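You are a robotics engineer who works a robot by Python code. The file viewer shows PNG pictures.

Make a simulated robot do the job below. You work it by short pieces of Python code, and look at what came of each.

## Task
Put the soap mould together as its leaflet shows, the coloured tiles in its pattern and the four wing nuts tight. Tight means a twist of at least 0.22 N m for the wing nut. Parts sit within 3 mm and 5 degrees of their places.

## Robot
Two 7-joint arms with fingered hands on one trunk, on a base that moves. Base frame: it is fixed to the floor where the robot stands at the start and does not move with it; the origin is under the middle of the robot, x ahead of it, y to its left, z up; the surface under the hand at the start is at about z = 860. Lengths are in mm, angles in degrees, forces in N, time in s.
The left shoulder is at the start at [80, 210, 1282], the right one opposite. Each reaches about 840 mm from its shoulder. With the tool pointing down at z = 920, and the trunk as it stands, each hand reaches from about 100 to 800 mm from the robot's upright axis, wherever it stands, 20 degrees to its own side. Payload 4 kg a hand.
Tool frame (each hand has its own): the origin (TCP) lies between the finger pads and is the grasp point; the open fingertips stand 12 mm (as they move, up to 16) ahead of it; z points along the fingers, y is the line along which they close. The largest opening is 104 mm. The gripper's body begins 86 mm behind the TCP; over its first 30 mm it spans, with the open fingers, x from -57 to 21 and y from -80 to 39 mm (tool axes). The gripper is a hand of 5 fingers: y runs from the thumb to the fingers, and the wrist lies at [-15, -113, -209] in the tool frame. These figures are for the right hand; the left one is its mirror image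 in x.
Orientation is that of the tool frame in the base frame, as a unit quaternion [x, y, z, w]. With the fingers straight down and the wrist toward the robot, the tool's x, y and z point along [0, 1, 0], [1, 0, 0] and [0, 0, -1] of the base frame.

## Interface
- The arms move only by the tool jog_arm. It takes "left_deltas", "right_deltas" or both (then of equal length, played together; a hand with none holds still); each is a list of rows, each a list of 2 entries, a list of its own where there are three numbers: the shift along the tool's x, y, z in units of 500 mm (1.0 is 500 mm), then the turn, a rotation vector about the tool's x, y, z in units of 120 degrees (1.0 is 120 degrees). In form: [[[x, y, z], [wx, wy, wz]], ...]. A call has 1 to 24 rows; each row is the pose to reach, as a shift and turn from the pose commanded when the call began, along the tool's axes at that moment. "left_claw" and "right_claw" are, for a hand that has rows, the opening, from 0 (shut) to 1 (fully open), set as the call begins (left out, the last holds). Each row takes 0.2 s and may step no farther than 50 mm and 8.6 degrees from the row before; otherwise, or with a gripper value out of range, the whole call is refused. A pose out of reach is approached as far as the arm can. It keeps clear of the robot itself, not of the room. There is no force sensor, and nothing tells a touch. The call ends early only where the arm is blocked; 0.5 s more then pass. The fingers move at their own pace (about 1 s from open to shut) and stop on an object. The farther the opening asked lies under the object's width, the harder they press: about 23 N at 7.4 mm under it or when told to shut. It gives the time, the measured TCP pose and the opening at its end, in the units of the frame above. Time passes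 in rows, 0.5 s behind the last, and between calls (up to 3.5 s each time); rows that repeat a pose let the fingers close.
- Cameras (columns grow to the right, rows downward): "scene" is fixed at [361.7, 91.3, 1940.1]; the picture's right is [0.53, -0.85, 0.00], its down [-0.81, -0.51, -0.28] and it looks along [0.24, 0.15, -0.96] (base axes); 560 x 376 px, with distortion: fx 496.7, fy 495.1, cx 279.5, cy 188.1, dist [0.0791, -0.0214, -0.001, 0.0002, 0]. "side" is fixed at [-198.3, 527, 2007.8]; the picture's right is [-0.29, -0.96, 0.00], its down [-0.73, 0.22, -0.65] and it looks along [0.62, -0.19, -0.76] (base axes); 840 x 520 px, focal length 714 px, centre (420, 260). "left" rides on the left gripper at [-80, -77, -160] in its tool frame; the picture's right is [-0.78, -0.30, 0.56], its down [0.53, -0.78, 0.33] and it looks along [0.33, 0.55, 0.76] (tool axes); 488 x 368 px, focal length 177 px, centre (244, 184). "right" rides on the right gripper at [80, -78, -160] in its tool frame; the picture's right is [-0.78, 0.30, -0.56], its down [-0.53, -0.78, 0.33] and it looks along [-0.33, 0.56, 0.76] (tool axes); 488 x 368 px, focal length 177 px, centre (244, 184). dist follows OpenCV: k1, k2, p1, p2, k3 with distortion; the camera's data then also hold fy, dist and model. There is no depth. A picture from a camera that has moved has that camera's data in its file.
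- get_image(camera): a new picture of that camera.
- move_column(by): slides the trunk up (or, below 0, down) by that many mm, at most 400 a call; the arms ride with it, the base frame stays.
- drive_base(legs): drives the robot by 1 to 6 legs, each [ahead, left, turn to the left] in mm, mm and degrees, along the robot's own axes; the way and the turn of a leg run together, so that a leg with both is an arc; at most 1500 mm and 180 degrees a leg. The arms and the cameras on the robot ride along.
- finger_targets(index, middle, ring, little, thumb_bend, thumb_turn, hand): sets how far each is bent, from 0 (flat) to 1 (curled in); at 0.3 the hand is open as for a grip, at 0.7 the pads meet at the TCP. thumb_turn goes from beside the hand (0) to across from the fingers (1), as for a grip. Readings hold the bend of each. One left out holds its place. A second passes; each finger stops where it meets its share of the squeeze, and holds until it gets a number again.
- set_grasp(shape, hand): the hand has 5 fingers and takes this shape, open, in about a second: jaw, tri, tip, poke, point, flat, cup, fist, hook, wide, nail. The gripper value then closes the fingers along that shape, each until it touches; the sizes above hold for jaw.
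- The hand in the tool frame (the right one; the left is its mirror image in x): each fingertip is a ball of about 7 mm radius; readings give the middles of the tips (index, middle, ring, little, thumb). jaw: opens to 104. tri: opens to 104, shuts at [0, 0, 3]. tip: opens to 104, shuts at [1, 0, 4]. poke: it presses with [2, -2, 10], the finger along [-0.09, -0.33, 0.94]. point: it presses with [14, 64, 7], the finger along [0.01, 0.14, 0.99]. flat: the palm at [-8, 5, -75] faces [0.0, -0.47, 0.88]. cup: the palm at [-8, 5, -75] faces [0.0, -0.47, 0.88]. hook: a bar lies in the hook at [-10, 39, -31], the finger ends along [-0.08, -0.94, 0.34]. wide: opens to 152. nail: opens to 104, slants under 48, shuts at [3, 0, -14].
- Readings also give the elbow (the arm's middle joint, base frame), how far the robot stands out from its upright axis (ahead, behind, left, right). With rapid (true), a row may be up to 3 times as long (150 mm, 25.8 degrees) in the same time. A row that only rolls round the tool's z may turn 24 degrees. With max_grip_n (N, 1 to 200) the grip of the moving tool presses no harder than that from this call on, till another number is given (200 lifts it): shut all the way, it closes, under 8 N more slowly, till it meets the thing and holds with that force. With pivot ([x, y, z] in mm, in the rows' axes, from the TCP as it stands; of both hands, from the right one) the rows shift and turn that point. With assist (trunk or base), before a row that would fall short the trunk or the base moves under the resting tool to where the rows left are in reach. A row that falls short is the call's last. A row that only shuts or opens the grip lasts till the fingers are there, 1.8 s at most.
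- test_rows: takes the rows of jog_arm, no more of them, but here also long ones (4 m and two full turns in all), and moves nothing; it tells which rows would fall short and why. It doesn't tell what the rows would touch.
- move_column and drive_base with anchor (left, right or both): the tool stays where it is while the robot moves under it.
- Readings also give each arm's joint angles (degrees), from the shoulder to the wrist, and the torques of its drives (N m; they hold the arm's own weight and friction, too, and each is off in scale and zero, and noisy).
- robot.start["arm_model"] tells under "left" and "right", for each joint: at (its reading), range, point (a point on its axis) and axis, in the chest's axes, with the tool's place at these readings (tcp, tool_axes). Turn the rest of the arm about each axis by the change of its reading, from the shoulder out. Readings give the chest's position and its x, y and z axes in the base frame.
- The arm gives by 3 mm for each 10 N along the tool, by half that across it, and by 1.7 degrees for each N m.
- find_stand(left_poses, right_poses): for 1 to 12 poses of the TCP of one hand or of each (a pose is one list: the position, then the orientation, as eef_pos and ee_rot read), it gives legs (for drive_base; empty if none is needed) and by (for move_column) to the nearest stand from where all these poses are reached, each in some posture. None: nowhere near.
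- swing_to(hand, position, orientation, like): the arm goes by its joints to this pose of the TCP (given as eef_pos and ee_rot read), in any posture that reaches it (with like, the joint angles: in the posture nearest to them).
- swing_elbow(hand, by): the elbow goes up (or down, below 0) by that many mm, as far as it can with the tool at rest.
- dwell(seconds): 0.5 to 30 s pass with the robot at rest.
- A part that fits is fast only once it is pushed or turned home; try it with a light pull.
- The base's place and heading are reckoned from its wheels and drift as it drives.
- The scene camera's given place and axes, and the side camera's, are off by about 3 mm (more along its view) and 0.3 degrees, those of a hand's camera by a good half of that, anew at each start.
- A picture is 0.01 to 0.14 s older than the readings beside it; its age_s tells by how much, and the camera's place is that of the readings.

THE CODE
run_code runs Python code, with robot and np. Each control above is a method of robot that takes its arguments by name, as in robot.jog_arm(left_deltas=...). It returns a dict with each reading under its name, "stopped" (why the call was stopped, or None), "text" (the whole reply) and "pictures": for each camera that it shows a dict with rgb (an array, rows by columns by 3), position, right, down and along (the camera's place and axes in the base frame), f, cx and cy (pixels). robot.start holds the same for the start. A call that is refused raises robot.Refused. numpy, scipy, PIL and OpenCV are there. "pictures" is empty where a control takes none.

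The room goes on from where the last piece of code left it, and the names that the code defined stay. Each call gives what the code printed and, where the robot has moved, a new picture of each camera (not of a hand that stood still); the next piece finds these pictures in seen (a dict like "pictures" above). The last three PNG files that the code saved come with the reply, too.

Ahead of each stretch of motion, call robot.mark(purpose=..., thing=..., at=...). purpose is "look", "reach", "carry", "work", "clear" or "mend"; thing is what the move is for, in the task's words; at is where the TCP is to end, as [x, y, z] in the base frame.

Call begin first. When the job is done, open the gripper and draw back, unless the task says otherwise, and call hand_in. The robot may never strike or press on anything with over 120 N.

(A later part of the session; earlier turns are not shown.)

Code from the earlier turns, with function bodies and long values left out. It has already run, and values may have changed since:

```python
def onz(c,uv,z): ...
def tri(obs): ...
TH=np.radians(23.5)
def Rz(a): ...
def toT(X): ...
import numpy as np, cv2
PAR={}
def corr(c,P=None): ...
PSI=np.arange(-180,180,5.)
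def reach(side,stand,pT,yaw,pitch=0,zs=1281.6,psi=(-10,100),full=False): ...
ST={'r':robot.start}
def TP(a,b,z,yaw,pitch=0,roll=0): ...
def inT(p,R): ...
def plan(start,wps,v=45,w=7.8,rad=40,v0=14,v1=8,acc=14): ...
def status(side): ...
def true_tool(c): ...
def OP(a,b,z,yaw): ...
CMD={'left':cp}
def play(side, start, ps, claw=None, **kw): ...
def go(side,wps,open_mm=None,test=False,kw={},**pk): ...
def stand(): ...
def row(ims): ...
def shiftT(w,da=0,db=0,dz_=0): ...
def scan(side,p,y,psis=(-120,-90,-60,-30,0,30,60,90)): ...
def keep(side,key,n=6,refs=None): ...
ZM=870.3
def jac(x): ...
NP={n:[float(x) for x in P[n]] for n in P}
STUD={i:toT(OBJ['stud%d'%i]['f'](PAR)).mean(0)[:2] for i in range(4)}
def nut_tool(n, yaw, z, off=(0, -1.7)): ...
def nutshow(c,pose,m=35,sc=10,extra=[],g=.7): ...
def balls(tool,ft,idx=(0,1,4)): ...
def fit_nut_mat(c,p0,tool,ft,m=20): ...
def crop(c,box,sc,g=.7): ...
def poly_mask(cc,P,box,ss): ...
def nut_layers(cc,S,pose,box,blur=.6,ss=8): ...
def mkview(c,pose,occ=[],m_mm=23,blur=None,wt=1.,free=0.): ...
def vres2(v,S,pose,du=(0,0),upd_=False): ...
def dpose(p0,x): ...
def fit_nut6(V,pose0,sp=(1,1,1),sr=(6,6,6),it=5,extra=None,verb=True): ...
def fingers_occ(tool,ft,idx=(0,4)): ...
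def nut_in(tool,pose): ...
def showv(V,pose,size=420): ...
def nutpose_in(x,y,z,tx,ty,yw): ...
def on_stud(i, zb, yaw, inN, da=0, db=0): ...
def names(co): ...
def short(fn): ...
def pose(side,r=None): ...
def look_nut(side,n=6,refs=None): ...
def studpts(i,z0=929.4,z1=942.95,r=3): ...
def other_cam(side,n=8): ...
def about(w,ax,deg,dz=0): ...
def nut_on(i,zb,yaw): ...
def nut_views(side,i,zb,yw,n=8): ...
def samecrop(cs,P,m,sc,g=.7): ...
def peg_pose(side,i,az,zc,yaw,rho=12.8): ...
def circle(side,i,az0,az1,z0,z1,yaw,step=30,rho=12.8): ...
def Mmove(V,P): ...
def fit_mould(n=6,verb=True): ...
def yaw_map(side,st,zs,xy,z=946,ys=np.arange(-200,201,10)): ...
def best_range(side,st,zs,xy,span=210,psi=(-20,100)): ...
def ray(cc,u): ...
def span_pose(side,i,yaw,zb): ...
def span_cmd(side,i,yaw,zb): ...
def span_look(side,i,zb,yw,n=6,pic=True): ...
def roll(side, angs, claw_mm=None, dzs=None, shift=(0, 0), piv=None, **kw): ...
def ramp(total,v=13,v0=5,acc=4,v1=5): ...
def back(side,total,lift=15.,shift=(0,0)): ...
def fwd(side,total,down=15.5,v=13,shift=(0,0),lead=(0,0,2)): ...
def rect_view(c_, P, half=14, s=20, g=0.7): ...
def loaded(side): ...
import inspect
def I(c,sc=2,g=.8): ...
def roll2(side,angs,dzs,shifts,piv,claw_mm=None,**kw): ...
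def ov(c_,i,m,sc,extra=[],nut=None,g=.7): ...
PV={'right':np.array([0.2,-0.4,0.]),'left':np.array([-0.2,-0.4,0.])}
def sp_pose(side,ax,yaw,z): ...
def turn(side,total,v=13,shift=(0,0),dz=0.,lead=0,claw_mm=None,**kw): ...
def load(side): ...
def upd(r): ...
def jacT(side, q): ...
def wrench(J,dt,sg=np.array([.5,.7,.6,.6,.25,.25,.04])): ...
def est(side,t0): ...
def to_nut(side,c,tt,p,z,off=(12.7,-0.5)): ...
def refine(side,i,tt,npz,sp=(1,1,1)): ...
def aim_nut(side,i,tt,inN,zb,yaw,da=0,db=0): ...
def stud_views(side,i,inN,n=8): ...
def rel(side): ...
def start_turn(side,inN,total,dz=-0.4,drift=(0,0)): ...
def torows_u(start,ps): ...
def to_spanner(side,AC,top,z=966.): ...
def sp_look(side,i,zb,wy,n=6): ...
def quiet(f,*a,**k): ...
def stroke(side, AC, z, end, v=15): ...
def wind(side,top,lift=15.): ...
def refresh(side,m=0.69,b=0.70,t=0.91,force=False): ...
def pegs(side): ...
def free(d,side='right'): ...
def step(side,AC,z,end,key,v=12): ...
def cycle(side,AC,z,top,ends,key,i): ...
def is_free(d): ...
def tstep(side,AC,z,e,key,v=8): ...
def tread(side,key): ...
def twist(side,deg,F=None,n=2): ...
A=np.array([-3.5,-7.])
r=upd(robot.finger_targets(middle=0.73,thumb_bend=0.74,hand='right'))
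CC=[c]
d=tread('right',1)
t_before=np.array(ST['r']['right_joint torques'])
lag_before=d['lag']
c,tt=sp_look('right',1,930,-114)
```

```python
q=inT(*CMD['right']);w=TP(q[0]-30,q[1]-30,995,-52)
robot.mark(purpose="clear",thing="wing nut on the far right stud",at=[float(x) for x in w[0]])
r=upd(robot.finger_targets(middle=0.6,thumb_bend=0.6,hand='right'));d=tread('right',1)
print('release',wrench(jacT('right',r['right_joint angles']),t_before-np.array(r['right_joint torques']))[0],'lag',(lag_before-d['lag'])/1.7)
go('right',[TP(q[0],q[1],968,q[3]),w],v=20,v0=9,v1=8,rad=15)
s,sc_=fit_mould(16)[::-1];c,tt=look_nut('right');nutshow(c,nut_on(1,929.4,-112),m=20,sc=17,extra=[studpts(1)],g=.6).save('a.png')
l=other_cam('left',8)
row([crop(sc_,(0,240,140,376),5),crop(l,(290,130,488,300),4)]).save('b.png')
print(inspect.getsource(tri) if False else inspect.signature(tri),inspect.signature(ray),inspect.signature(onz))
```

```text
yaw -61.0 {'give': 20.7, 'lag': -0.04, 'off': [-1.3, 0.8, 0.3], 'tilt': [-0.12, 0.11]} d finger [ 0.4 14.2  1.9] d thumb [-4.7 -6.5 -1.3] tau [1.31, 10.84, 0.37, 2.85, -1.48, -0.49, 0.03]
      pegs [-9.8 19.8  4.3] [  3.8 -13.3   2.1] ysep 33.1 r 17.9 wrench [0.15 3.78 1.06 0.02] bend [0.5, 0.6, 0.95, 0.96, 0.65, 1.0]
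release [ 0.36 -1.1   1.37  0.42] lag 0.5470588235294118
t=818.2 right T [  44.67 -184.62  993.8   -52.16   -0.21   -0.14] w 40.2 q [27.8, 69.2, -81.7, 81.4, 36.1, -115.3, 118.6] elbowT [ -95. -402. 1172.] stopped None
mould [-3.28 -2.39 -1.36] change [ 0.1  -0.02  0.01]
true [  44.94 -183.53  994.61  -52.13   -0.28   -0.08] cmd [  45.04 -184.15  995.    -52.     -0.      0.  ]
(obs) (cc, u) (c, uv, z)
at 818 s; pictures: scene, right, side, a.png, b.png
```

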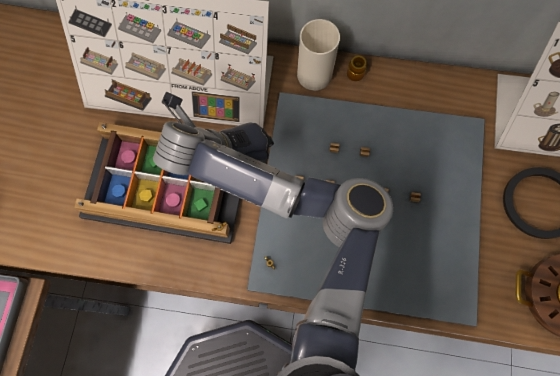

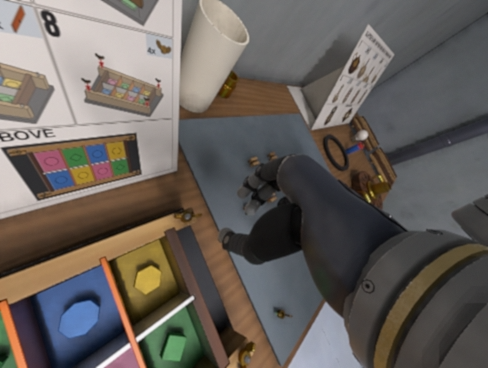

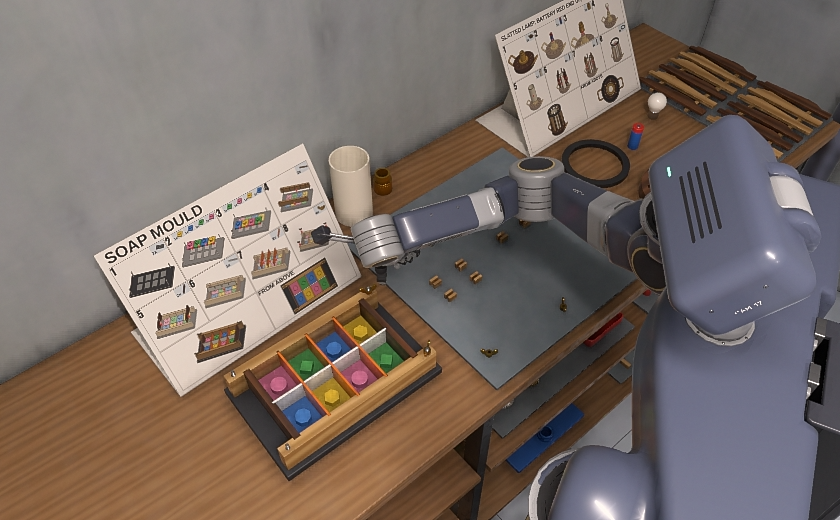

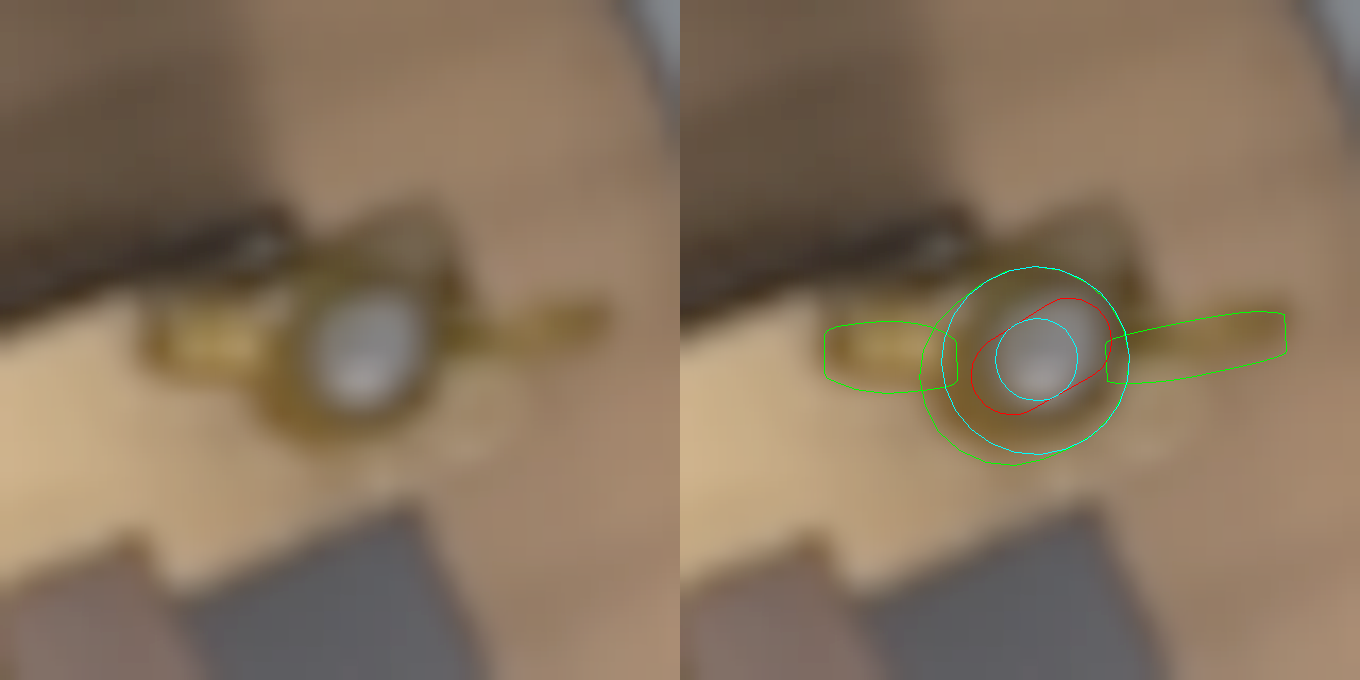

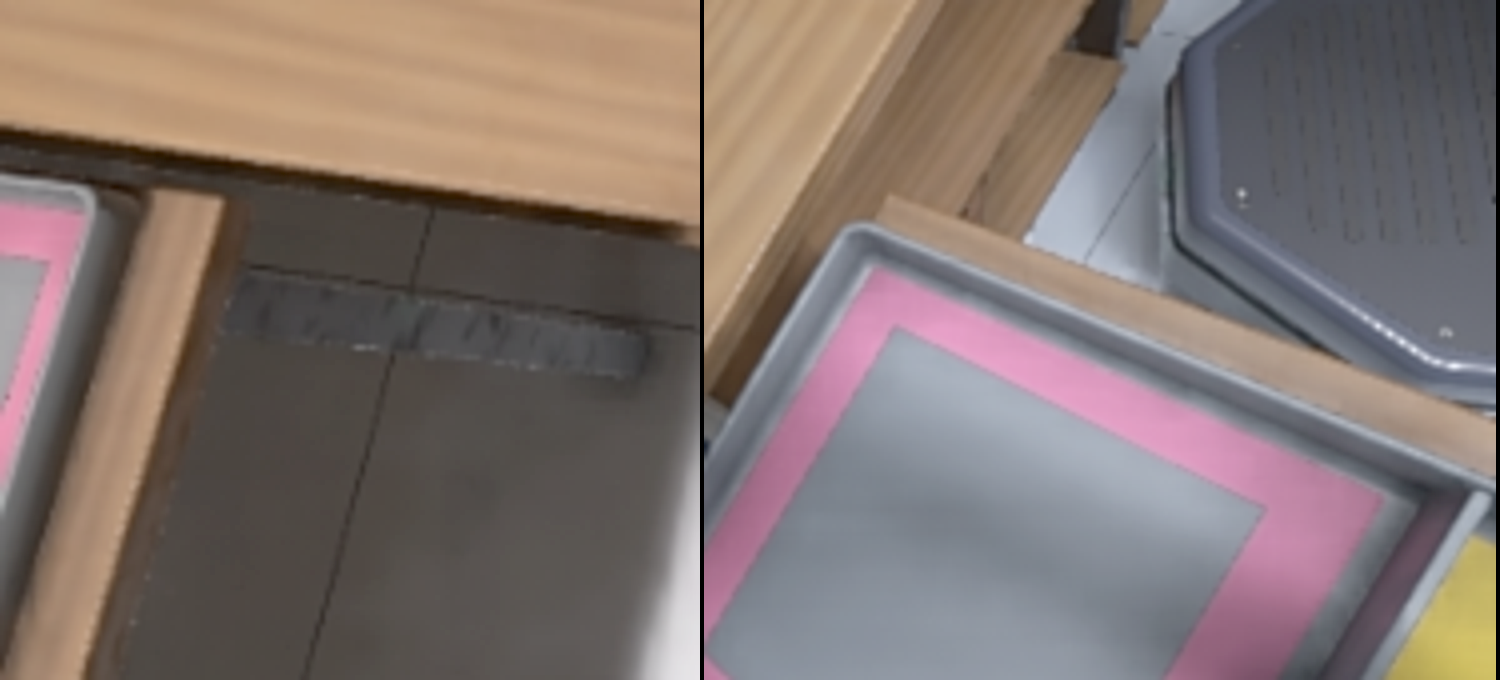

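```python
cs_=corr(sc_,PAR);cl_=corr(l,PAR)
def rayd(cc,u):
    o=ray(cc,np.array(u,float));return o
o=rayd(cs_,(43.9,278.9));print(type(o),np.shape(o))
def dirn(cc,u):
    d=np.array(ray(cc,np.array(u,float)));d=d.reshape(-1,3)[-1];return d/np.linalg.norm(d)
def tri_(obs):
    A=np.zeros((3,3));b=np.zeros(3)
    for cc,u in obs: d=dirn(cc,u);M=np.eye(3)-np.outer(d,d);A+=M;b+=M@cc['position']
    return np.linalg.solve(A,b)
Pc_=tri_([(cs_,(43.9,278.9)),(cl_,(335.5,178.8))]);print('corner',toT(Pc_).round())
def onz_(cc,u,z): d=dirn(cc,u);return toT(cc['position']+d*(z-cc['position'][2])/d[2]).round()
print('edge',onz_(cs_,(17.5,375),Pc_[2]),onz_(cl_,(487,233),Pc_[2]))
for z in (0,40): print('foot',z,onz_(cs_,(46,302),z),onz_(cs_,(129,307),z),onz_(cs_,(127.5,315),z))
print('tray rim',toT(tri_([(cs_,(18,278)),(cl_,(328,186.5))])).round())
for z in (100,200,250): print('base corners',z,[onz_(cs_,u,z)[:2] for u in ((165,376),(185,335),(245,320),(272,330))])
print(ST['r']['stands out'],np.round(stand(),1))
```

```text
<class 'tuple'> (2, 3)
corner [-256.  241.  807.]
edge [-461.  241.  807.] [-459.  237.  807.]
foot 0 [-314.  598.    0.] [-285.  280.    0.] [-314.  279.    0.]
foot 40 [-313.  580.   40.] [-285.  268.   40.] [-314.  267.   40.]
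tray rim [-265.  273.  855.]
base corners 100 [array([-495.,   72.]), array([-350.,   31.]), array([-268., -172.]), array([-287., -273.])]
base corners 200 [array([-484.,   51.]), array([-347.,   12.]), array([-269., -179.]), array([-287., -275.])]
base corners 250 [array([-478.,   41.]), array([-345.,    3.]), array([-269., -183.]), array([-288., -275.])]
[568.0, 270.0, 571.0, 430.0] [-530.6 -198.7   23.9]
at 818 s; pictures: none, as the robot has not moved
```

```python
cd_=corr(s,PAR)
BL=toT(tri_([(cs_,(85,107)),(cd_,(181,394))]));BR=toT(tri_([(cs_,(263,128)),(cd_,(361,276))]));print(BL.round(),BR.round())
e_=(BR-BL)/np.linalg.norm(BR-BL)
for B_,u in ((BL,(95,256)),(BR,(303,144))):
    o=toT(cd_['position']);d=Rz(-TH)@dirn(cd_,u);t=((B_-o)@e_)/(d@e_);print('top',(o+t*d).round())
zs=1281.6
for h in (30,35,40,45):
    for b in (-80,-50,-20):
        st=(-530,b,h);o=[]
        for i in (0,2):
            ys,M,Q=yaw_map('right',st,zs,STUD[i],z=948,ys=np.array([-70,-45,-20,140,150,165,180]));o.append(M[:,np.argmin(abs(PSI-92))].round().astype(int).tolist())
        m2=[int(reach('right',st,(*NP['nut2'][:2],z),y,zs=zs,psi=(-60,110))) for y in(48.4,-131.6) for z in (884,990)]
        print(st,'stud0',o[0],'stud2',o[1],'nut2',m2)
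w1a=nut_tool('nut1',-44,884,off=(12.7,-0.5));w1b=nut_tool('nut1',136,884,off=(12.7,-0.5))
for w_ in (w1a,w1b): q=inT(*w_);print(q.round(),scan('right',q[:3],q[3],psis=(-30,0,30,60,90,105))[0],scan('right',q[:3]+[0,0,110],q[3],psis=(-30,0,30,60,90,105))[0])
```

```text
[142. 223. 878.] [ 159. -196.  862.]
top [ 333.  222. 1087.]
top [ 320. -199. 1110.]
(-530, -80, 30) stud0 [-99, 22, 31, -99, -99, -99, -99] stud2 [2, 6, 14, 45, 42, 31, 21] nut2 [-4, -13, 42, 32]
(-530, -50, 30) stud0 [8, 20, 30, -99, -99, -99, -99] stud2 [2, 5, 13, 46, 42, 32, 22] nut2 [-3, -13, 44, 34]
(-530, -20, 30) stud0 [12, 19, 29, -1, -99, -99, -99] stud2 [1, 5, 12, 46, 42, 32, 23] nut2 [-2, -12, 46, 36]
(-530, -80, 35) stud0 [4, 19, 29, -99, -99, -99, -99] stud2 [2, 5, 12, 46, 43, 33, 23] nut2 [-5, -15, 42, 32]
(-530, -50, 35) stud0 [12, 18, 28, 7, -99, -99, -99] stud2 [1, 5, 11, 47, 44, 33, 24] nut2 [-5, -14, 45, 35]
(-530, -20, 35) stud0 [10, 17, 28, 19, 3, -99, -99] stud2 [1, 4, 11, 46, 43, 34, 25] nut2 [-4, -13, 48, 37]
(-530, -80, 40) stud0 [12, 17, 27, 11, -99, -99, -99] stud2 [1, 4, 11, 47, 45, 35, 25] nut2 [-6, -18, 42, 32]
(-530, -50, 40) stud0 [10, 16, 27, 22, 8, -99, -99] stud2 [1, 4, 10, 46, 45, 35, 26] nut2 [-6, -17, 45, 36]
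(-530, -20, 40) stud0 [9, 16, 27, 28, 20, -3, -99] stud2 [-2, 3, 10, 45, 44, 35, 26] nut2 [-4, -16, 49, 39]
(-530, -80, 45) stud0 [9, 16, 26, 24, 11, -99, -99] stud2 [0, 4, 10, 46, 46, 36, 27] nut2 [-7, -20, 43, 32]
(-530, -50, 45) stud0 [8, 15, 26, 29, 22, 2, -99] stud2 [-3, 3, 9, 45, 46, 36, 27] nut2 [-6, -20, 46, 37]
(-530, -20, 45) stud0 [8, 15, 26, 29, 22, 13, 3] stud2 [-5, 3, 9, 44, 45, 36, 27] nut2 [-4, -18, 50, 40]
[-161. -267.  884.  -44.    0.    0.] {-30: -29, 0: -43, 30: -2, 60: -2, 90: 8, 105: 0} {-30: 0, 0: -11, 30: -26, 60: -21, 90: -1, 105: 3}
[-144. -248.  884.  136.    0.    0.] {-30: -17, 0: -10, 30: 5, 60: 27, 90: 33, 105: 24} {-30: -36, 0: -26, 30: -5, 60: 18, 90: 37, 105: 31}
at 818 s; pictures: none, as the robot has not moved
```

```python
w1=nut_tool('nut1',NP['nut1'][2]+90,884,off=(12.7,-0.5))
robot.mark(purpose="reach",thing="wing nut at the near left of the mat",at=[float(x) for x in w1[0]])
wps=[TP(-50,-235,1000,40),shiftT(w1,0,0,85),shiftT(w1,0,0,30)]
ps=plan(CMD['right'],wps);k=np.unique(np.linspace(0,len(ps)-1,24).round().astype(int))
rr=robot.test_rows(right_deltas=torows_u(CMD['right'],[ps[i] for i in k]));print(len(ps),rr['text'][:300].split('\nright fingertips')[0])
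if rr['text'].startswith('every'):
    r=upd(robot.set_grasp(shape='tip',hand='right'))
    go('right',wps,open_mm=15,kw=dict(max_grip_n=200))
    r=ST['r'];print(r['right_shape'],r['right_fingertips'])
    c=keep('right','n1h');tt=true_tool(c);print('true',inT(*tt),'cmd',inT(*CMD['right']))
    p=fit_nut_mat(c,NP['nut1'],tt,r['right_fingertips']);print(p,NP['nut1'],nut_in(tt,OP(p[0],p[1],ZM,p[2])))
    nutshow(c,OP(p[0],p[1],ZM,p[2]),m=25,sc=14,extra=balls(tt,r['right_fingertips'],(0,4))).save('a.png')
```

```text
28 every row is in reach
t=825.7 right T [-144.   -247.39  913.2   136.14   -0.13    0.09] w 15.6 q [67.6, 75.9, -112.4, 98.6, 111.3, -65.9, -90.5] elbowT [-174. -579. 1215.] stopped None
tip [[0.0, 14.3, 3.4], [-8.2, -2.7, -46.8], [-24.9, -6.9, -55.1], [-35.6, -7.8, -61.3], [-0.5, -16.5, 3.5]]
true [-144.58 -248.54  914.48  136.2    -0.01   -0.  ] cmd [-143.65 -248.09  914.    136.11   -0.      0.  ]
[-153.53 -259.04   44.41] [-152.09278702486185, -257.5862335356198, 46.10933349268136] [13.76 -0.81 44.18 -0.01 -0.    1.79]
at 826 s; pictures: scene, right, side, a.png
```

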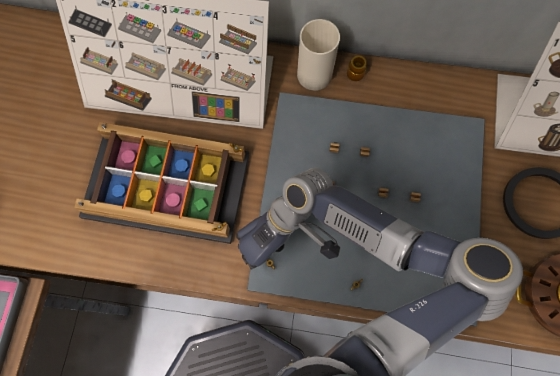

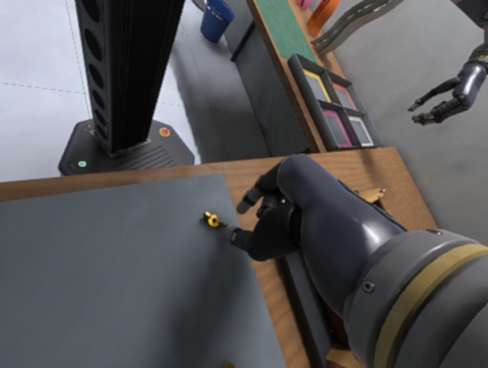

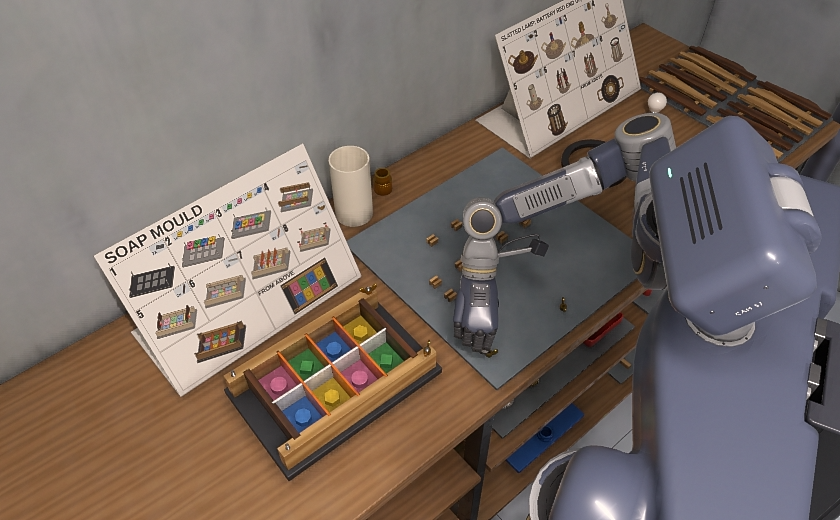

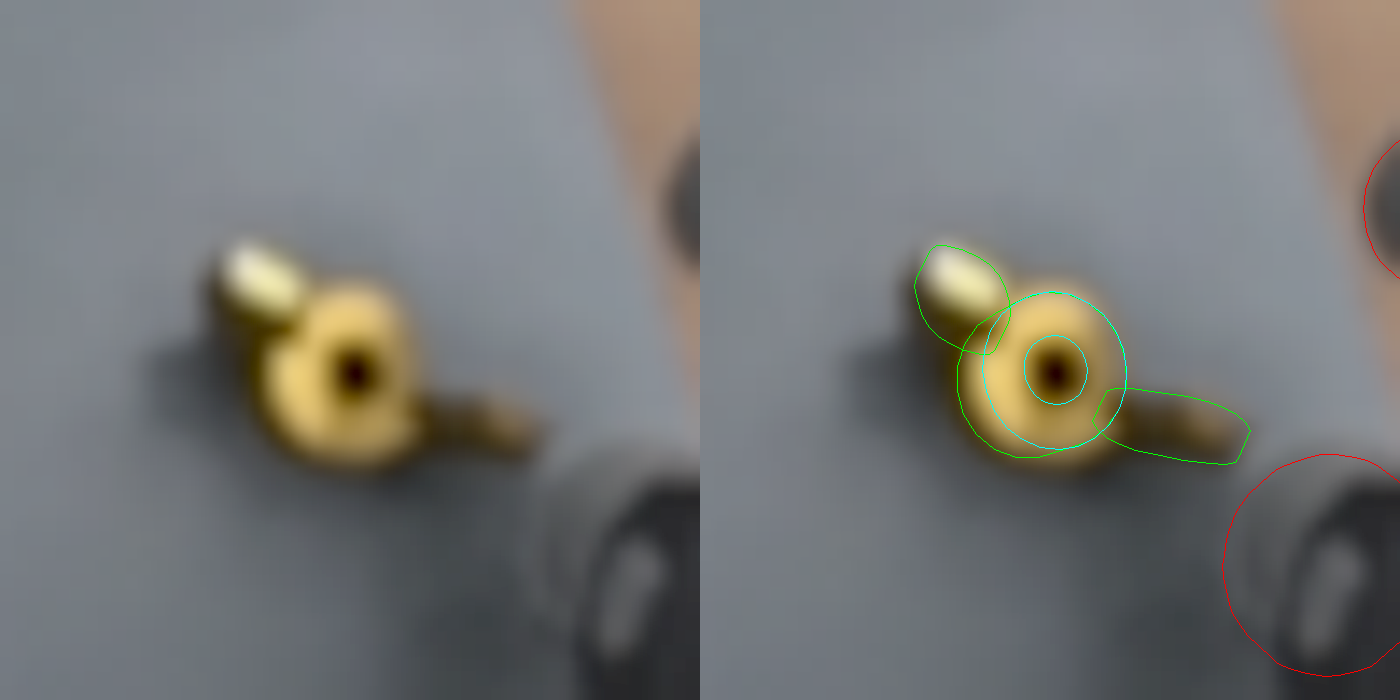

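```python
w=to_nut('right',c,tt,p,883.8,off=(12.7,-0.9));print(inT(*w))
go('right',[shiftT(w,0,0,16),w],v=9,v0=6,v1=3,rad=6)
r=ST['r'];c=keep('right','n1g');tt=true_tool(c);print('true',inT(*tt),'cmd',inT(*CMD['right']),r['right_fingertips'])
p=fit_nut_mat(c,p,tt,r['right_fingertips']);i_=nut_in(tt,OP(p[0],p[1],ZM,p[2]));print(p,i_)
nutshow(c,OP(p[0],p[1],ZM,p[2]),m=25,sc=14,extra=balls(tt,r['right_fingertips'],(0,4))).save('a.png')
```

```text
[-144.15 -249.05  883.8   134.32    0.      0.  ]
t=827.0 right T [-142.77 -249.57  883.8   134.48    0.25   -0.07] w 15.6 q [68.1, 72.2, -115.0, 95.9, 108.3, -63.4, -91.5] elbowT [-178. -578. 1200.] stopped None
true [-143.41 -250.36  885.37  134.42    0.32   -0.1 ] cmd [-144.15 -249.05  883.8   134.32   -0.      0.  ] [[0.0, 14.3, 3.4], [-8.2, -2.7, -46.8], [-24.9, -6.9, -55.1], [-35.6, -7.8, -61.3], [-0.5, -16.5, 3.5]]
[-153.6  -258.6    44.98] [13.09  1.33 15.03  0.15  0.29 -0.56]
at 827 s; pictures: scene, right, side, a.png
```

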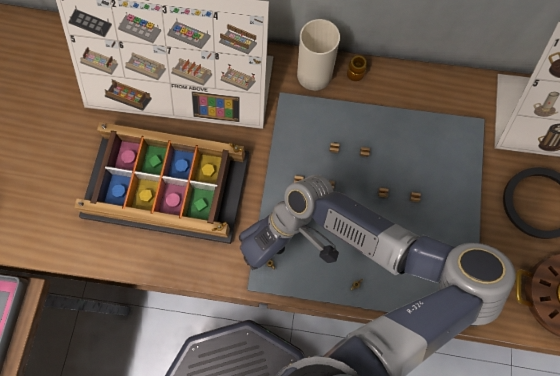

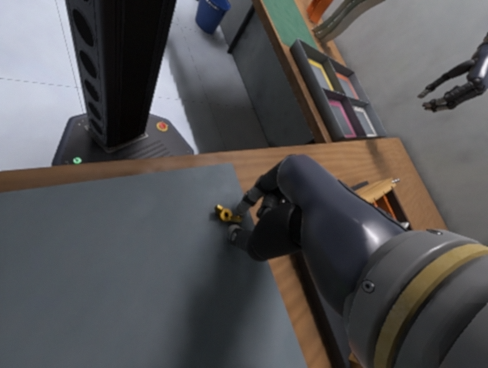

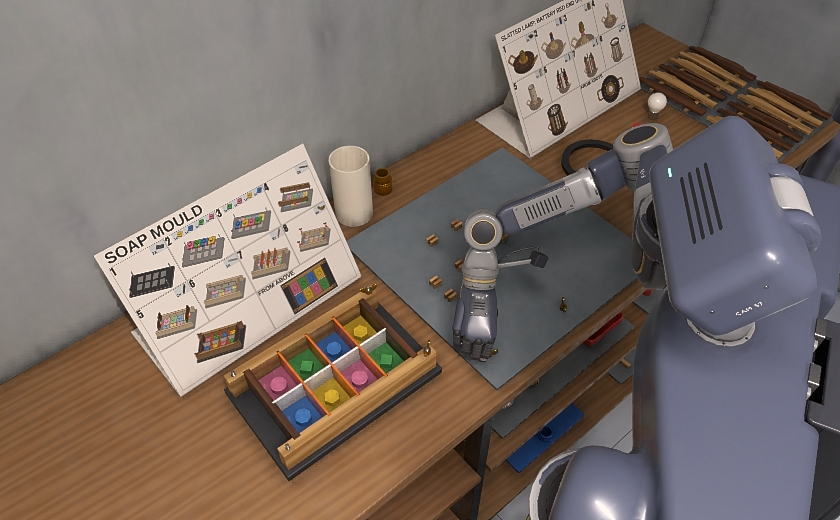

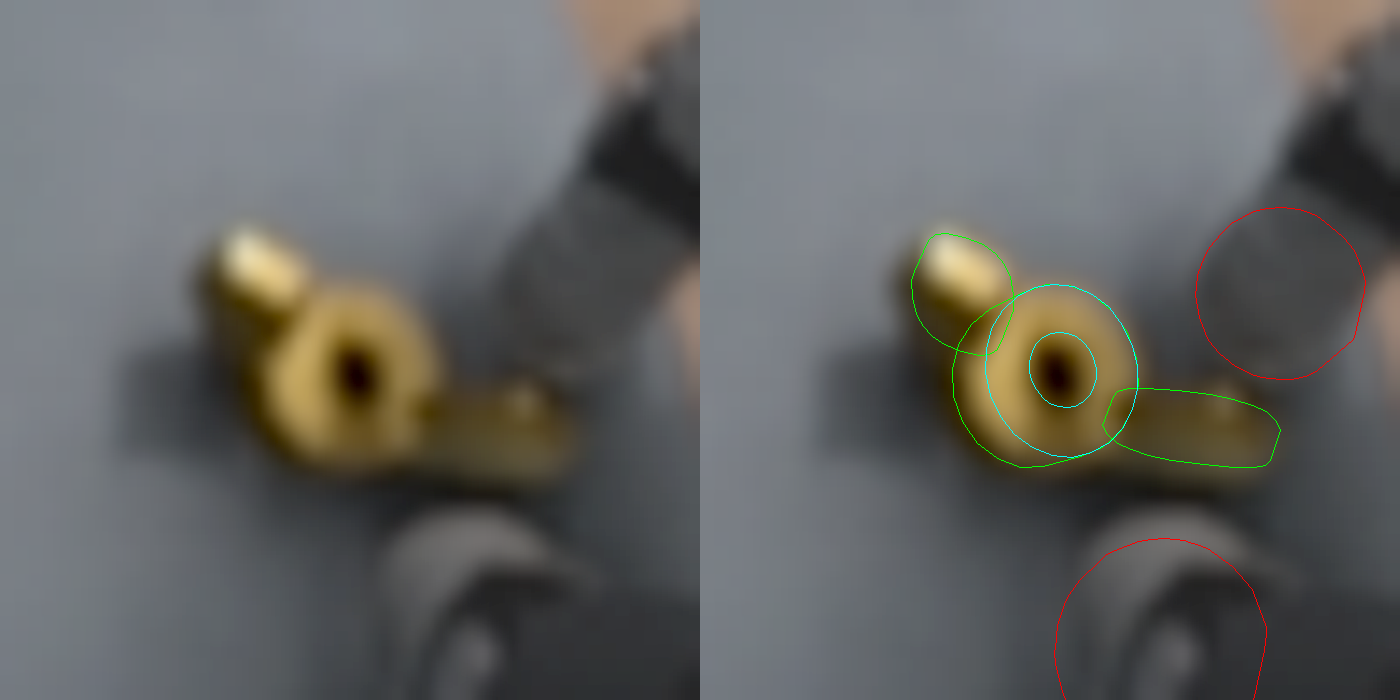

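```python
import inspect
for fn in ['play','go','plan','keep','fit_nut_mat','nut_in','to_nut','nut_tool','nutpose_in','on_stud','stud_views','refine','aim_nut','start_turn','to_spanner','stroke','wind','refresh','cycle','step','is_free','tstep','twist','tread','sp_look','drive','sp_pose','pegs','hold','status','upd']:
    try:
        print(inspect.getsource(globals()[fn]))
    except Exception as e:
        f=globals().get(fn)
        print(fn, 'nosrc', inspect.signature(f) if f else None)
status()
```

```text
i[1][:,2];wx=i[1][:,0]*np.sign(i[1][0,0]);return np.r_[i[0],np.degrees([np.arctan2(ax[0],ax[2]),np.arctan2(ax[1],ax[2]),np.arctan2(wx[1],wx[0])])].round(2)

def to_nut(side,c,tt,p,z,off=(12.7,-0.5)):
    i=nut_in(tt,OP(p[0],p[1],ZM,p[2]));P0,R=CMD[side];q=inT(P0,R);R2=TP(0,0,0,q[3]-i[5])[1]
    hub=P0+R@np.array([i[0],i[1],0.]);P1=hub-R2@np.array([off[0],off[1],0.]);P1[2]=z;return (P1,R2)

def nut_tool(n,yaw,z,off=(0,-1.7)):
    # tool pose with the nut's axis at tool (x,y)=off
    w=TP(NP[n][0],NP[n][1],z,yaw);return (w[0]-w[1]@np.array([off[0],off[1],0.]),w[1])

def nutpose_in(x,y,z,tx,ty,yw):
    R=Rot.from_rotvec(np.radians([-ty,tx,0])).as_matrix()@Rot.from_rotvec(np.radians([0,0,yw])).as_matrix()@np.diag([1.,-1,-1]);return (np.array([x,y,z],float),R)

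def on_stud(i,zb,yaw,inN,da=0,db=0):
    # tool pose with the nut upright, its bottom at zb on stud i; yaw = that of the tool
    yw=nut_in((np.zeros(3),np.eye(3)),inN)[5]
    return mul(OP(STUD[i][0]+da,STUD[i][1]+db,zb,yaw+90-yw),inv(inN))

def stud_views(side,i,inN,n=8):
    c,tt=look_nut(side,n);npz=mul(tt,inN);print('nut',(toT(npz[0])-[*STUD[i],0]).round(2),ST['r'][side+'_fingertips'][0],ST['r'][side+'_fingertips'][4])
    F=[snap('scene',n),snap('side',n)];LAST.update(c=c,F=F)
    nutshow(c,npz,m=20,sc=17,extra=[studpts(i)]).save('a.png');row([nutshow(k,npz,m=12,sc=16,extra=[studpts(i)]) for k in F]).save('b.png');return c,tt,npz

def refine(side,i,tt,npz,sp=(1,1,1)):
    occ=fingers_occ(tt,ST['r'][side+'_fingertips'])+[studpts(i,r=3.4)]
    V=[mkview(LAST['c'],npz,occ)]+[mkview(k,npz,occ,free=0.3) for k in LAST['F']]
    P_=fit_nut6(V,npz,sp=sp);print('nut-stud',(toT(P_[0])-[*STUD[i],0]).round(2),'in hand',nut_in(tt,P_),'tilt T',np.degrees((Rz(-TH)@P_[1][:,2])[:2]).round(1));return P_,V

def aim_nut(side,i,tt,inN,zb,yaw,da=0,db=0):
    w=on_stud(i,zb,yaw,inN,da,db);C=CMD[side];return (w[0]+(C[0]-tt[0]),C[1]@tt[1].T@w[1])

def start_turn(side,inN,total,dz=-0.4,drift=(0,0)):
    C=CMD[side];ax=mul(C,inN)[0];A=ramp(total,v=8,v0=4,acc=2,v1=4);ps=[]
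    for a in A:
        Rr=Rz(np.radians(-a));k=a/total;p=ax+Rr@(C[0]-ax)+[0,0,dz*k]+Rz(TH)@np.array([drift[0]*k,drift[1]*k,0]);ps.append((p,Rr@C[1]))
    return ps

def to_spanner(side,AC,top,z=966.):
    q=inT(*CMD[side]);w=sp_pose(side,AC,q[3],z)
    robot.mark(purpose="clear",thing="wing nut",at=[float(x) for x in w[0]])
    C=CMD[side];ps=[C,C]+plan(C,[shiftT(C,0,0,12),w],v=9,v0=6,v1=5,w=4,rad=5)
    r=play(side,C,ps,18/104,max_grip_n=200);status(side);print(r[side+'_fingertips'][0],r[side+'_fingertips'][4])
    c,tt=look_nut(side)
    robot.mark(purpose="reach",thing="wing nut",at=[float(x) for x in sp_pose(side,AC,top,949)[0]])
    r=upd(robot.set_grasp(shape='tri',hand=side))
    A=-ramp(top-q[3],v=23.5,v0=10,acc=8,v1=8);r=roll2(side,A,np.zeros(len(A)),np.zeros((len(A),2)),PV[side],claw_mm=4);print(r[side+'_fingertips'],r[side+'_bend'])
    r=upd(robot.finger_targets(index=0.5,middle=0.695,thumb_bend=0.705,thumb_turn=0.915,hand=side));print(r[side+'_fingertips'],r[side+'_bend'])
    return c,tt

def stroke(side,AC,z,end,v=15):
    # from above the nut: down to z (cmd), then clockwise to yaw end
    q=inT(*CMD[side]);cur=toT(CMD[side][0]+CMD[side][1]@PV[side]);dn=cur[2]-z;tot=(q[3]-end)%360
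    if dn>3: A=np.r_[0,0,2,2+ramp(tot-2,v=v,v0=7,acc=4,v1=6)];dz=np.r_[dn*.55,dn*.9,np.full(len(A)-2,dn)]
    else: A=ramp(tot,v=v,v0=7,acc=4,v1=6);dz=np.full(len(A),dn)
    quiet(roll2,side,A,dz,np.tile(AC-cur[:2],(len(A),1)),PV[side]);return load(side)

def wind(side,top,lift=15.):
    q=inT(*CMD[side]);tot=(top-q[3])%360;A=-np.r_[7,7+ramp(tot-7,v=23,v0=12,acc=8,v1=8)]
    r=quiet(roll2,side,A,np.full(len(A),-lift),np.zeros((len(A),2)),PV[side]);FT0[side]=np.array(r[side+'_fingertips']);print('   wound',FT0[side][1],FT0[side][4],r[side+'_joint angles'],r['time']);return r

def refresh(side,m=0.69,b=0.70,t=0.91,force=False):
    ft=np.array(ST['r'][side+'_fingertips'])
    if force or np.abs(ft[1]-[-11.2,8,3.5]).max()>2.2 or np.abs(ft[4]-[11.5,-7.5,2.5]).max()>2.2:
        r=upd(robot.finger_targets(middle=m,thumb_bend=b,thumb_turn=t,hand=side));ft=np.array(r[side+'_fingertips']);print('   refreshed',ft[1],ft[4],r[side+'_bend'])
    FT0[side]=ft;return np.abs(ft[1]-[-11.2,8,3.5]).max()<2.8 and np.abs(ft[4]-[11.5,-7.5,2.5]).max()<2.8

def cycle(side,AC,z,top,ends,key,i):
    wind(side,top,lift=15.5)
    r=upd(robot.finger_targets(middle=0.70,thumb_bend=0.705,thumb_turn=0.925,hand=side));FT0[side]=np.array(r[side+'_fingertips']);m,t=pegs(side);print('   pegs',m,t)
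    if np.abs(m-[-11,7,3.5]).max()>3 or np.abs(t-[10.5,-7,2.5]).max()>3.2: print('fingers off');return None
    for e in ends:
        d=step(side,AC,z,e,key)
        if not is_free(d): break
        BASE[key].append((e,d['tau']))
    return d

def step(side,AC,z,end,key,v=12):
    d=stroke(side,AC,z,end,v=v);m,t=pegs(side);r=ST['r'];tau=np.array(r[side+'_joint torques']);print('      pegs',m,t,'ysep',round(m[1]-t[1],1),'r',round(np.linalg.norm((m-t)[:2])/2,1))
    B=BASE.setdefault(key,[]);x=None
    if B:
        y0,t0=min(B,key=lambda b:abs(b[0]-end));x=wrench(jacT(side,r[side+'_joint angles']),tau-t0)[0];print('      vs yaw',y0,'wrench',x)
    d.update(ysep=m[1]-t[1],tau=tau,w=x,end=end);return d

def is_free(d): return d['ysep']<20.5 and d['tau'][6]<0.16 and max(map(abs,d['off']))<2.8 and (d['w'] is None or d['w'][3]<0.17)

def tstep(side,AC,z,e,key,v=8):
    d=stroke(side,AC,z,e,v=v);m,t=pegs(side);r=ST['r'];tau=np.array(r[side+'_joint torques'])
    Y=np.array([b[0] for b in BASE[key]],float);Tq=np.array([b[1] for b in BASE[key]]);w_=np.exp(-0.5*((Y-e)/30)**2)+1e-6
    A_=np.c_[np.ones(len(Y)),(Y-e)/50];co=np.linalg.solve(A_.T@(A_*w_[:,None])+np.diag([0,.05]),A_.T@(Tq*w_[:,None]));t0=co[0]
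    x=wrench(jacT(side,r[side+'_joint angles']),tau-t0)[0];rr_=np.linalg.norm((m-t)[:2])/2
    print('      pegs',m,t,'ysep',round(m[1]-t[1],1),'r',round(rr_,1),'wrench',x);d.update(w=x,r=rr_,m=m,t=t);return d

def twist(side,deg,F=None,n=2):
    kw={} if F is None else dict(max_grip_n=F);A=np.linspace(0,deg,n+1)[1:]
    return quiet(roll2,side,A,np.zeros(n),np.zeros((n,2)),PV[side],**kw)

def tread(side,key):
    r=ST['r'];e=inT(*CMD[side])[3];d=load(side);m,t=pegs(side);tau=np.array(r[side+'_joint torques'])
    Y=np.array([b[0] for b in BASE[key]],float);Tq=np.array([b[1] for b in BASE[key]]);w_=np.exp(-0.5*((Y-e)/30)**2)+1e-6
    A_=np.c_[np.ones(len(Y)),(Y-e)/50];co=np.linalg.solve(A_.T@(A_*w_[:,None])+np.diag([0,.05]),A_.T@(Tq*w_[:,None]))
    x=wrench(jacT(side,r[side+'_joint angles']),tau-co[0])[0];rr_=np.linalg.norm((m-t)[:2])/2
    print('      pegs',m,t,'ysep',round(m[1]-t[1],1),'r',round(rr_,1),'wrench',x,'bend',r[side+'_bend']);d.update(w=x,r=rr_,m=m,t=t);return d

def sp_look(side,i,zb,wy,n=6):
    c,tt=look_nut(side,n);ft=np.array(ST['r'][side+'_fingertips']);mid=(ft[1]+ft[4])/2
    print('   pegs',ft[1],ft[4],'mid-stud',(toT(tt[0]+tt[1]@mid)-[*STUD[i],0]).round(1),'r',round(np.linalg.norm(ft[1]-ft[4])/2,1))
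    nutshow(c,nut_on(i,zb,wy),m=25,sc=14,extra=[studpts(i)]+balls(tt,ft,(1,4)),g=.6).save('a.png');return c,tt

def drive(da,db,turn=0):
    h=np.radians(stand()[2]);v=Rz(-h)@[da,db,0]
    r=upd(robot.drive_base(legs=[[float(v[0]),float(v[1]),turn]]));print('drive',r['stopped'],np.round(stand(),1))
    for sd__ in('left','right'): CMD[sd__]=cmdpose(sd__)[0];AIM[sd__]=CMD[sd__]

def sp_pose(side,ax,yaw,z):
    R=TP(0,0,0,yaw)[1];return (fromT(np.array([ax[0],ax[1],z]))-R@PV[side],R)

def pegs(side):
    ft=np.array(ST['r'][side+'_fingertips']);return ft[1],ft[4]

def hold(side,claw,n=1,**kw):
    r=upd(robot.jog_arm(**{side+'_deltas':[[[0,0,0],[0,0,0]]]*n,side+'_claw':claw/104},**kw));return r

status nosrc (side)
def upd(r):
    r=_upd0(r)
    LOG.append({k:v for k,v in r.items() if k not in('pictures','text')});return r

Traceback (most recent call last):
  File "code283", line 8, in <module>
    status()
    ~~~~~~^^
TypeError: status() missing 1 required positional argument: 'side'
at 827 s; pictures: none, as the robot has not moved
```

```python
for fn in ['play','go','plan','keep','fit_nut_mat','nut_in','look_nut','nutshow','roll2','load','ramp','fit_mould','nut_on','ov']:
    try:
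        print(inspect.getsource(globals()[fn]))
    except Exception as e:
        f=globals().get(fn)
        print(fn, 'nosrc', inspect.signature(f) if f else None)
status('right');print(p,NP)
```

```text
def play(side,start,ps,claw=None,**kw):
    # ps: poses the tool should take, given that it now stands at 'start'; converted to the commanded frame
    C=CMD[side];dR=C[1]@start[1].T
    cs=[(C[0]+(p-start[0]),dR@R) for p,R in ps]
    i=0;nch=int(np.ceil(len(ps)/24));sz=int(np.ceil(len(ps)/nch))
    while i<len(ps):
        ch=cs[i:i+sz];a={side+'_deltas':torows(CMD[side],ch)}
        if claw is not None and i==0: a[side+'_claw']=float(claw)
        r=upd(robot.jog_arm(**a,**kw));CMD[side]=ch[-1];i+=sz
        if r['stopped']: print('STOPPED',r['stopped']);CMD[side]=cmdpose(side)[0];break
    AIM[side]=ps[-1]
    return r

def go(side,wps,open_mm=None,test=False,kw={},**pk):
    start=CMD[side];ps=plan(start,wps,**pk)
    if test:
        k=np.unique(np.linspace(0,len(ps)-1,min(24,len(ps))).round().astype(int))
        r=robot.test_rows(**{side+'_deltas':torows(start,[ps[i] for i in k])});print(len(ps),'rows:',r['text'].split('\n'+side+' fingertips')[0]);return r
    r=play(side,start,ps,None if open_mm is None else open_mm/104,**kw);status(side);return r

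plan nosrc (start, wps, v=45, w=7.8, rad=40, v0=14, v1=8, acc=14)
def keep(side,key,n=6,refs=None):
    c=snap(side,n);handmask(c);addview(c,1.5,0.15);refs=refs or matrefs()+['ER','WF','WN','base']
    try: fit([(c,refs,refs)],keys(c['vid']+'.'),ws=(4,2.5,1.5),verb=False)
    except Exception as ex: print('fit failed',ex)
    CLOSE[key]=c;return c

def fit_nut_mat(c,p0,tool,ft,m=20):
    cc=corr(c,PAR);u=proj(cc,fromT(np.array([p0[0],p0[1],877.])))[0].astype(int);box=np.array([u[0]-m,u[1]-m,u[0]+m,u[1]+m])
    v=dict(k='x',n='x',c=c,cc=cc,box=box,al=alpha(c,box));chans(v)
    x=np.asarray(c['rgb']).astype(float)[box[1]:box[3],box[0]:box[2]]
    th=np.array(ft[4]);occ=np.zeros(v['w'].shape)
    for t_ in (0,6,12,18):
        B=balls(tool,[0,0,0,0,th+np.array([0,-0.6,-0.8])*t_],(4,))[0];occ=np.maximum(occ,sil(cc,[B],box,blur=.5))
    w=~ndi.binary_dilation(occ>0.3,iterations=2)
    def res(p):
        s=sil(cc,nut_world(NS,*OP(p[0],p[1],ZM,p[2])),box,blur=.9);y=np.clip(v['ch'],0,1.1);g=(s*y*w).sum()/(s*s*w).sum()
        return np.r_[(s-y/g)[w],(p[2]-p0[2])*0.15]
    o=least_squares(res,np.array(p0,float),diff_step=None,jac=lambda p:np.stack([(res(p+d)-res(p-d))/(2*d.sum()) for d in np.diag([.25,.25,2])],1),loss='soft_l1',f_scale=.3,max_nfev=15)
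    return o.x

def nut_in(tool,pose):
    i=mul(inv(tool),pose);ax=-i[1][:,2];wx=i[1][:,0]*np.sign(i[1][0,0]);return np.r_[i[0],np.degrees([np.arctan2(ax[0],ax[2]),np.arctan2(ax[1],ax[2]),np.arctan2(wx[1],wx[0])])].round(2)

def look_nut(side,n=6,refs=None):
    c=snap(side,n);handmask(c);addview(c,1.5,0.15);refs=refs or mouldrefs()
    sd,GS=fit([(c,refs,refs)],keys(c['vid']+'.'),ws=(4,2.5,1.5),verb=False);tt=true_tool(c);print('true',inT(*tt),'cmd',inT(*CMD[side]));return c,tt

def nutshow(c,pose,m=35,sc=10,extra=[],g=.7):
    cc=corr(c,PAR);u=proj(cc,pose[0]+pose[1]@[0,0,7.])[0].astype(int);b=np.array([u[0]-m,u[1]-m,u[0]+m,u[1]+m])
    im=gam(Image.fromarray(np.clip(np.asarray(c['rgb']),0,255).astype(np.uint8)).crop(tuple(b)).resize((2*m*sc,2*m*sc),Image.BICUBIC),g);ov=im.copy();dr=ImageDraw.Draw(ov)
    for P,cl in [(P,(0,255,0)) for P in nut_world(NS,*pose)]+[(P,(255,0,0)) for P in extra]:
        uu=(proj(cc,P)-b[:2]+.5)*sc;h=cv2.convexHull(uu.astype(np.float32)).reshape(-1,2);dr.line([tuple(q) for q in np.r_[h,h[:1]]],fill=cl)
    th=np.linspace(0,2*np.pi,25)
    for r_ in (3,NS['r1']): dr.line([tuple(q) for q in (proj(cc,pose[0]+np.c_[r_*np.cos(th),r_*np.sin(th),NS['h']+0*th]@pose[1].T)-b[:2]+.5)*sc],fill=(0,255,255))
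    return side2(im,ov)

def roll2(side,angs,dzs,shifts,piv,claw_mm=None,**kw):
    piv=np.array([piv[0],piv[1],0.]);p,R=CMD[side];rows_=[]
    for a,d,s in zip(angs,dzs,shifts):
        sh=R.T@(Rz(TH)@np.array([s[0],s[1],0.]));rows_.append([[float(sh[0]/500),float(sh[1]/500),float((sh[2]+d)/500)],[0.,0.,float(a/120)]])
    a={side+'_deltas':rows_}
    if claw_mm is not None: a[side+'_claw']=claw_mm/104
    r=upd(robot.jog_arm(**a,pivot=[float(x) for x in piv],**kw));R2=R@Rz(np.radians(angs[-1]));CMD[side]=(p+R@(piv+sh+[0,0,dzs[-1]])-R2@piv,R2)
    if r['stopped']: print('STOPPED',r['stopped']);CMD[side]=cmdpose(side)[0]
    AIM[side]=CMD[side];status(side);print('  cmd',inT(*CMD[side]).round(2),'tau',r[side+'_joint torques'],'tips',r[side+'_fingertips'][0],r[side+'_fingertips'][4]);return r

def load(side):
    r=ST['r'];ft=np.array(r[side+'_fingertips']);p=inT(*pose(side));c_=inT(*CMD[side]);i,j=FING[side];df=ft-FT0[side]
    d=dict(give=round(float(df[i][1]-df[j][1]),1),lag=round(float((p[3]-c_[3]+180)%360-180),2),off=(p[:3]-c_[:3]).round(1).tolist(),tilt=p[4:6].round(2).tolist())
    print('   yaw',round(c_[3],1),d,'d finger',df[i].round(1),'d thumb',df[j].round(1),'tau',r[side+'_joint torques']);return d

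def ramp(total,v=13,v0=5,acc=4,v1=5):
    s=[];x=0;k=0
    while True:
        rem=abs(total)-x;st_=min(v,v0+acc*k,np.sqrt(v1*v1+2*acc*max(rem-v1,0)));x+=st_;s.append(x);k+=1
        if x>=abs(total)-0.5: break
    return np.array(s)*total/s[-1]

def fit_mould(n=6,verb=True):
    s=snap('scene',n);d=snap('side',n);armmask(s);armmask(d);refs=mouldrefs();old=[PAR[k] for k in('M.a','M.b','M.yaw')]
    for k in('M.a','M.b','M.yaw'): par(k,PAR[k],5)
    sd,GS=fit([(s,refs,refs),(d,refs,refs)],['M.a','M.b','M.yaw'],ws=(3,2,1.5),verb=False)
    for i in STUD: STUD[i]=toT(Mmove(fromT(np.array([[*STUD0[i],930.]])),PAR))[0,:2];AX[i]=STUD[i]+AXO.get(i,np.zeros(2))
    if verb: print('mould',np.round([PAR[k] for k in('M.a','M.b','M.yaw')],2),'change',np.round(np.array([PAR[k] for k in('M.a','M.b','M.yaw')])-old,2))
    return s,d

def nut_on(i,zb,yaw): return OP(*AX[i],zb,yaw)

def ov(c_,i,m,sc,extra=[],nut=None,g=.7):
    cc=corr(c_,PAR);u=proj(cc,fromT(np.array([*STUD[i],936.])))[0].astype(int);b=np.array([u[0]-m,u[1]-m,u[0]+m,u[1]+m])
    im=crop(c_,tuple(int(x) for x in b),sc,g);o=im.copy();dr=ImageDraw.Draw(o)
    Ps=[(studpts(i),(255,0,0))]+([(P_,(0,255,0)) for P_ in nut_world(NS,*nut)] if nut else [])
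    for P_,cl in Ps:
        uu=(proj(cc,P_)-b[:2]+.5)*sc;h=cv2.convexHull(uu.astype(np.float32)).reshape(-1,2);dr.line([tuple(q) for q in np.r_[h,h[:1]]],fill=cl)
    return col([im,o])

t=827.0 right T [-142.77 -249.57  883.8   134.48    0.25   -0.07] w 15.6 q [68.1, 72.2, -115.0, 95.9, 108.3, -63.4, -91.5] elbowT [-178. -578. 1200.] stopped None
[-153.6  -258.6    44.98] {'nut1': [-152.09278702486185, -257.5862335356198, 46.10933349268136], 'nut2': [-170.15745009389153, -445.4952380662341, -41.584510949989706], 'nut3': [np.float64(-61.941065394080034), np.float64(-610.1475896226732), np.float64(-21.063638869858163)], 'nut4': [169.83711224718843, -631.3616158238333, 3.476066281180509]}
at 827 s; pictures: none, as the robot has not moved
```

```python
side='right'
C=CMD[side];w=(C[0]+C[1]@np.array([0.4,2.0,0.8]),C[1])
robot.mark(purpose="reach",thing="wing nut",at=[float(x) for x in w[0]])
r=play(side,C,[w,w,w],0.0,max_grip_n=7.5);status(side);print(r['right_fingertips'],r['right_bend'])
c=keep(side,'n1g');tt=true_tool(c);p2=fit_nut_mat(c,p,tt,r['right_fingertips']);print(p2,nut_in(tt,OP(p2[0],p2[1],ZM,p2[2])))
nutshow(c,OP(p2[0],p2[1],ZM,p2[2]),m=25,sc=14,extra=balls(tt,np.array(r['right_fingertips']),(0,4))).save('a.png')
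```

```text
t=828.1 right T [-144.54 -246.62  882.1   134.48    0.34    0.06] w 0.0 q [67.9, 72.1, -115.1, 96.2, 108.0, -63.1, -91.0] elbowT [-178. -580. 1197.] stopped None
[[1.2, 7.3, 3.8], [-8.2, -2.7, -46.8], [-25.2, -7.5, -55.5], [-35.8, -7.8, -61.9], [0.7, -7.0, 3.5]] [0.68, 0.93, 0.95, 0.96, 0.7, 1.0]
[-154.32 -256.29   48.79] [12.32  0.11 14.4   0.11  0.21 -4.31]
at 828 s; pictures: scene, right, side, a.png
```

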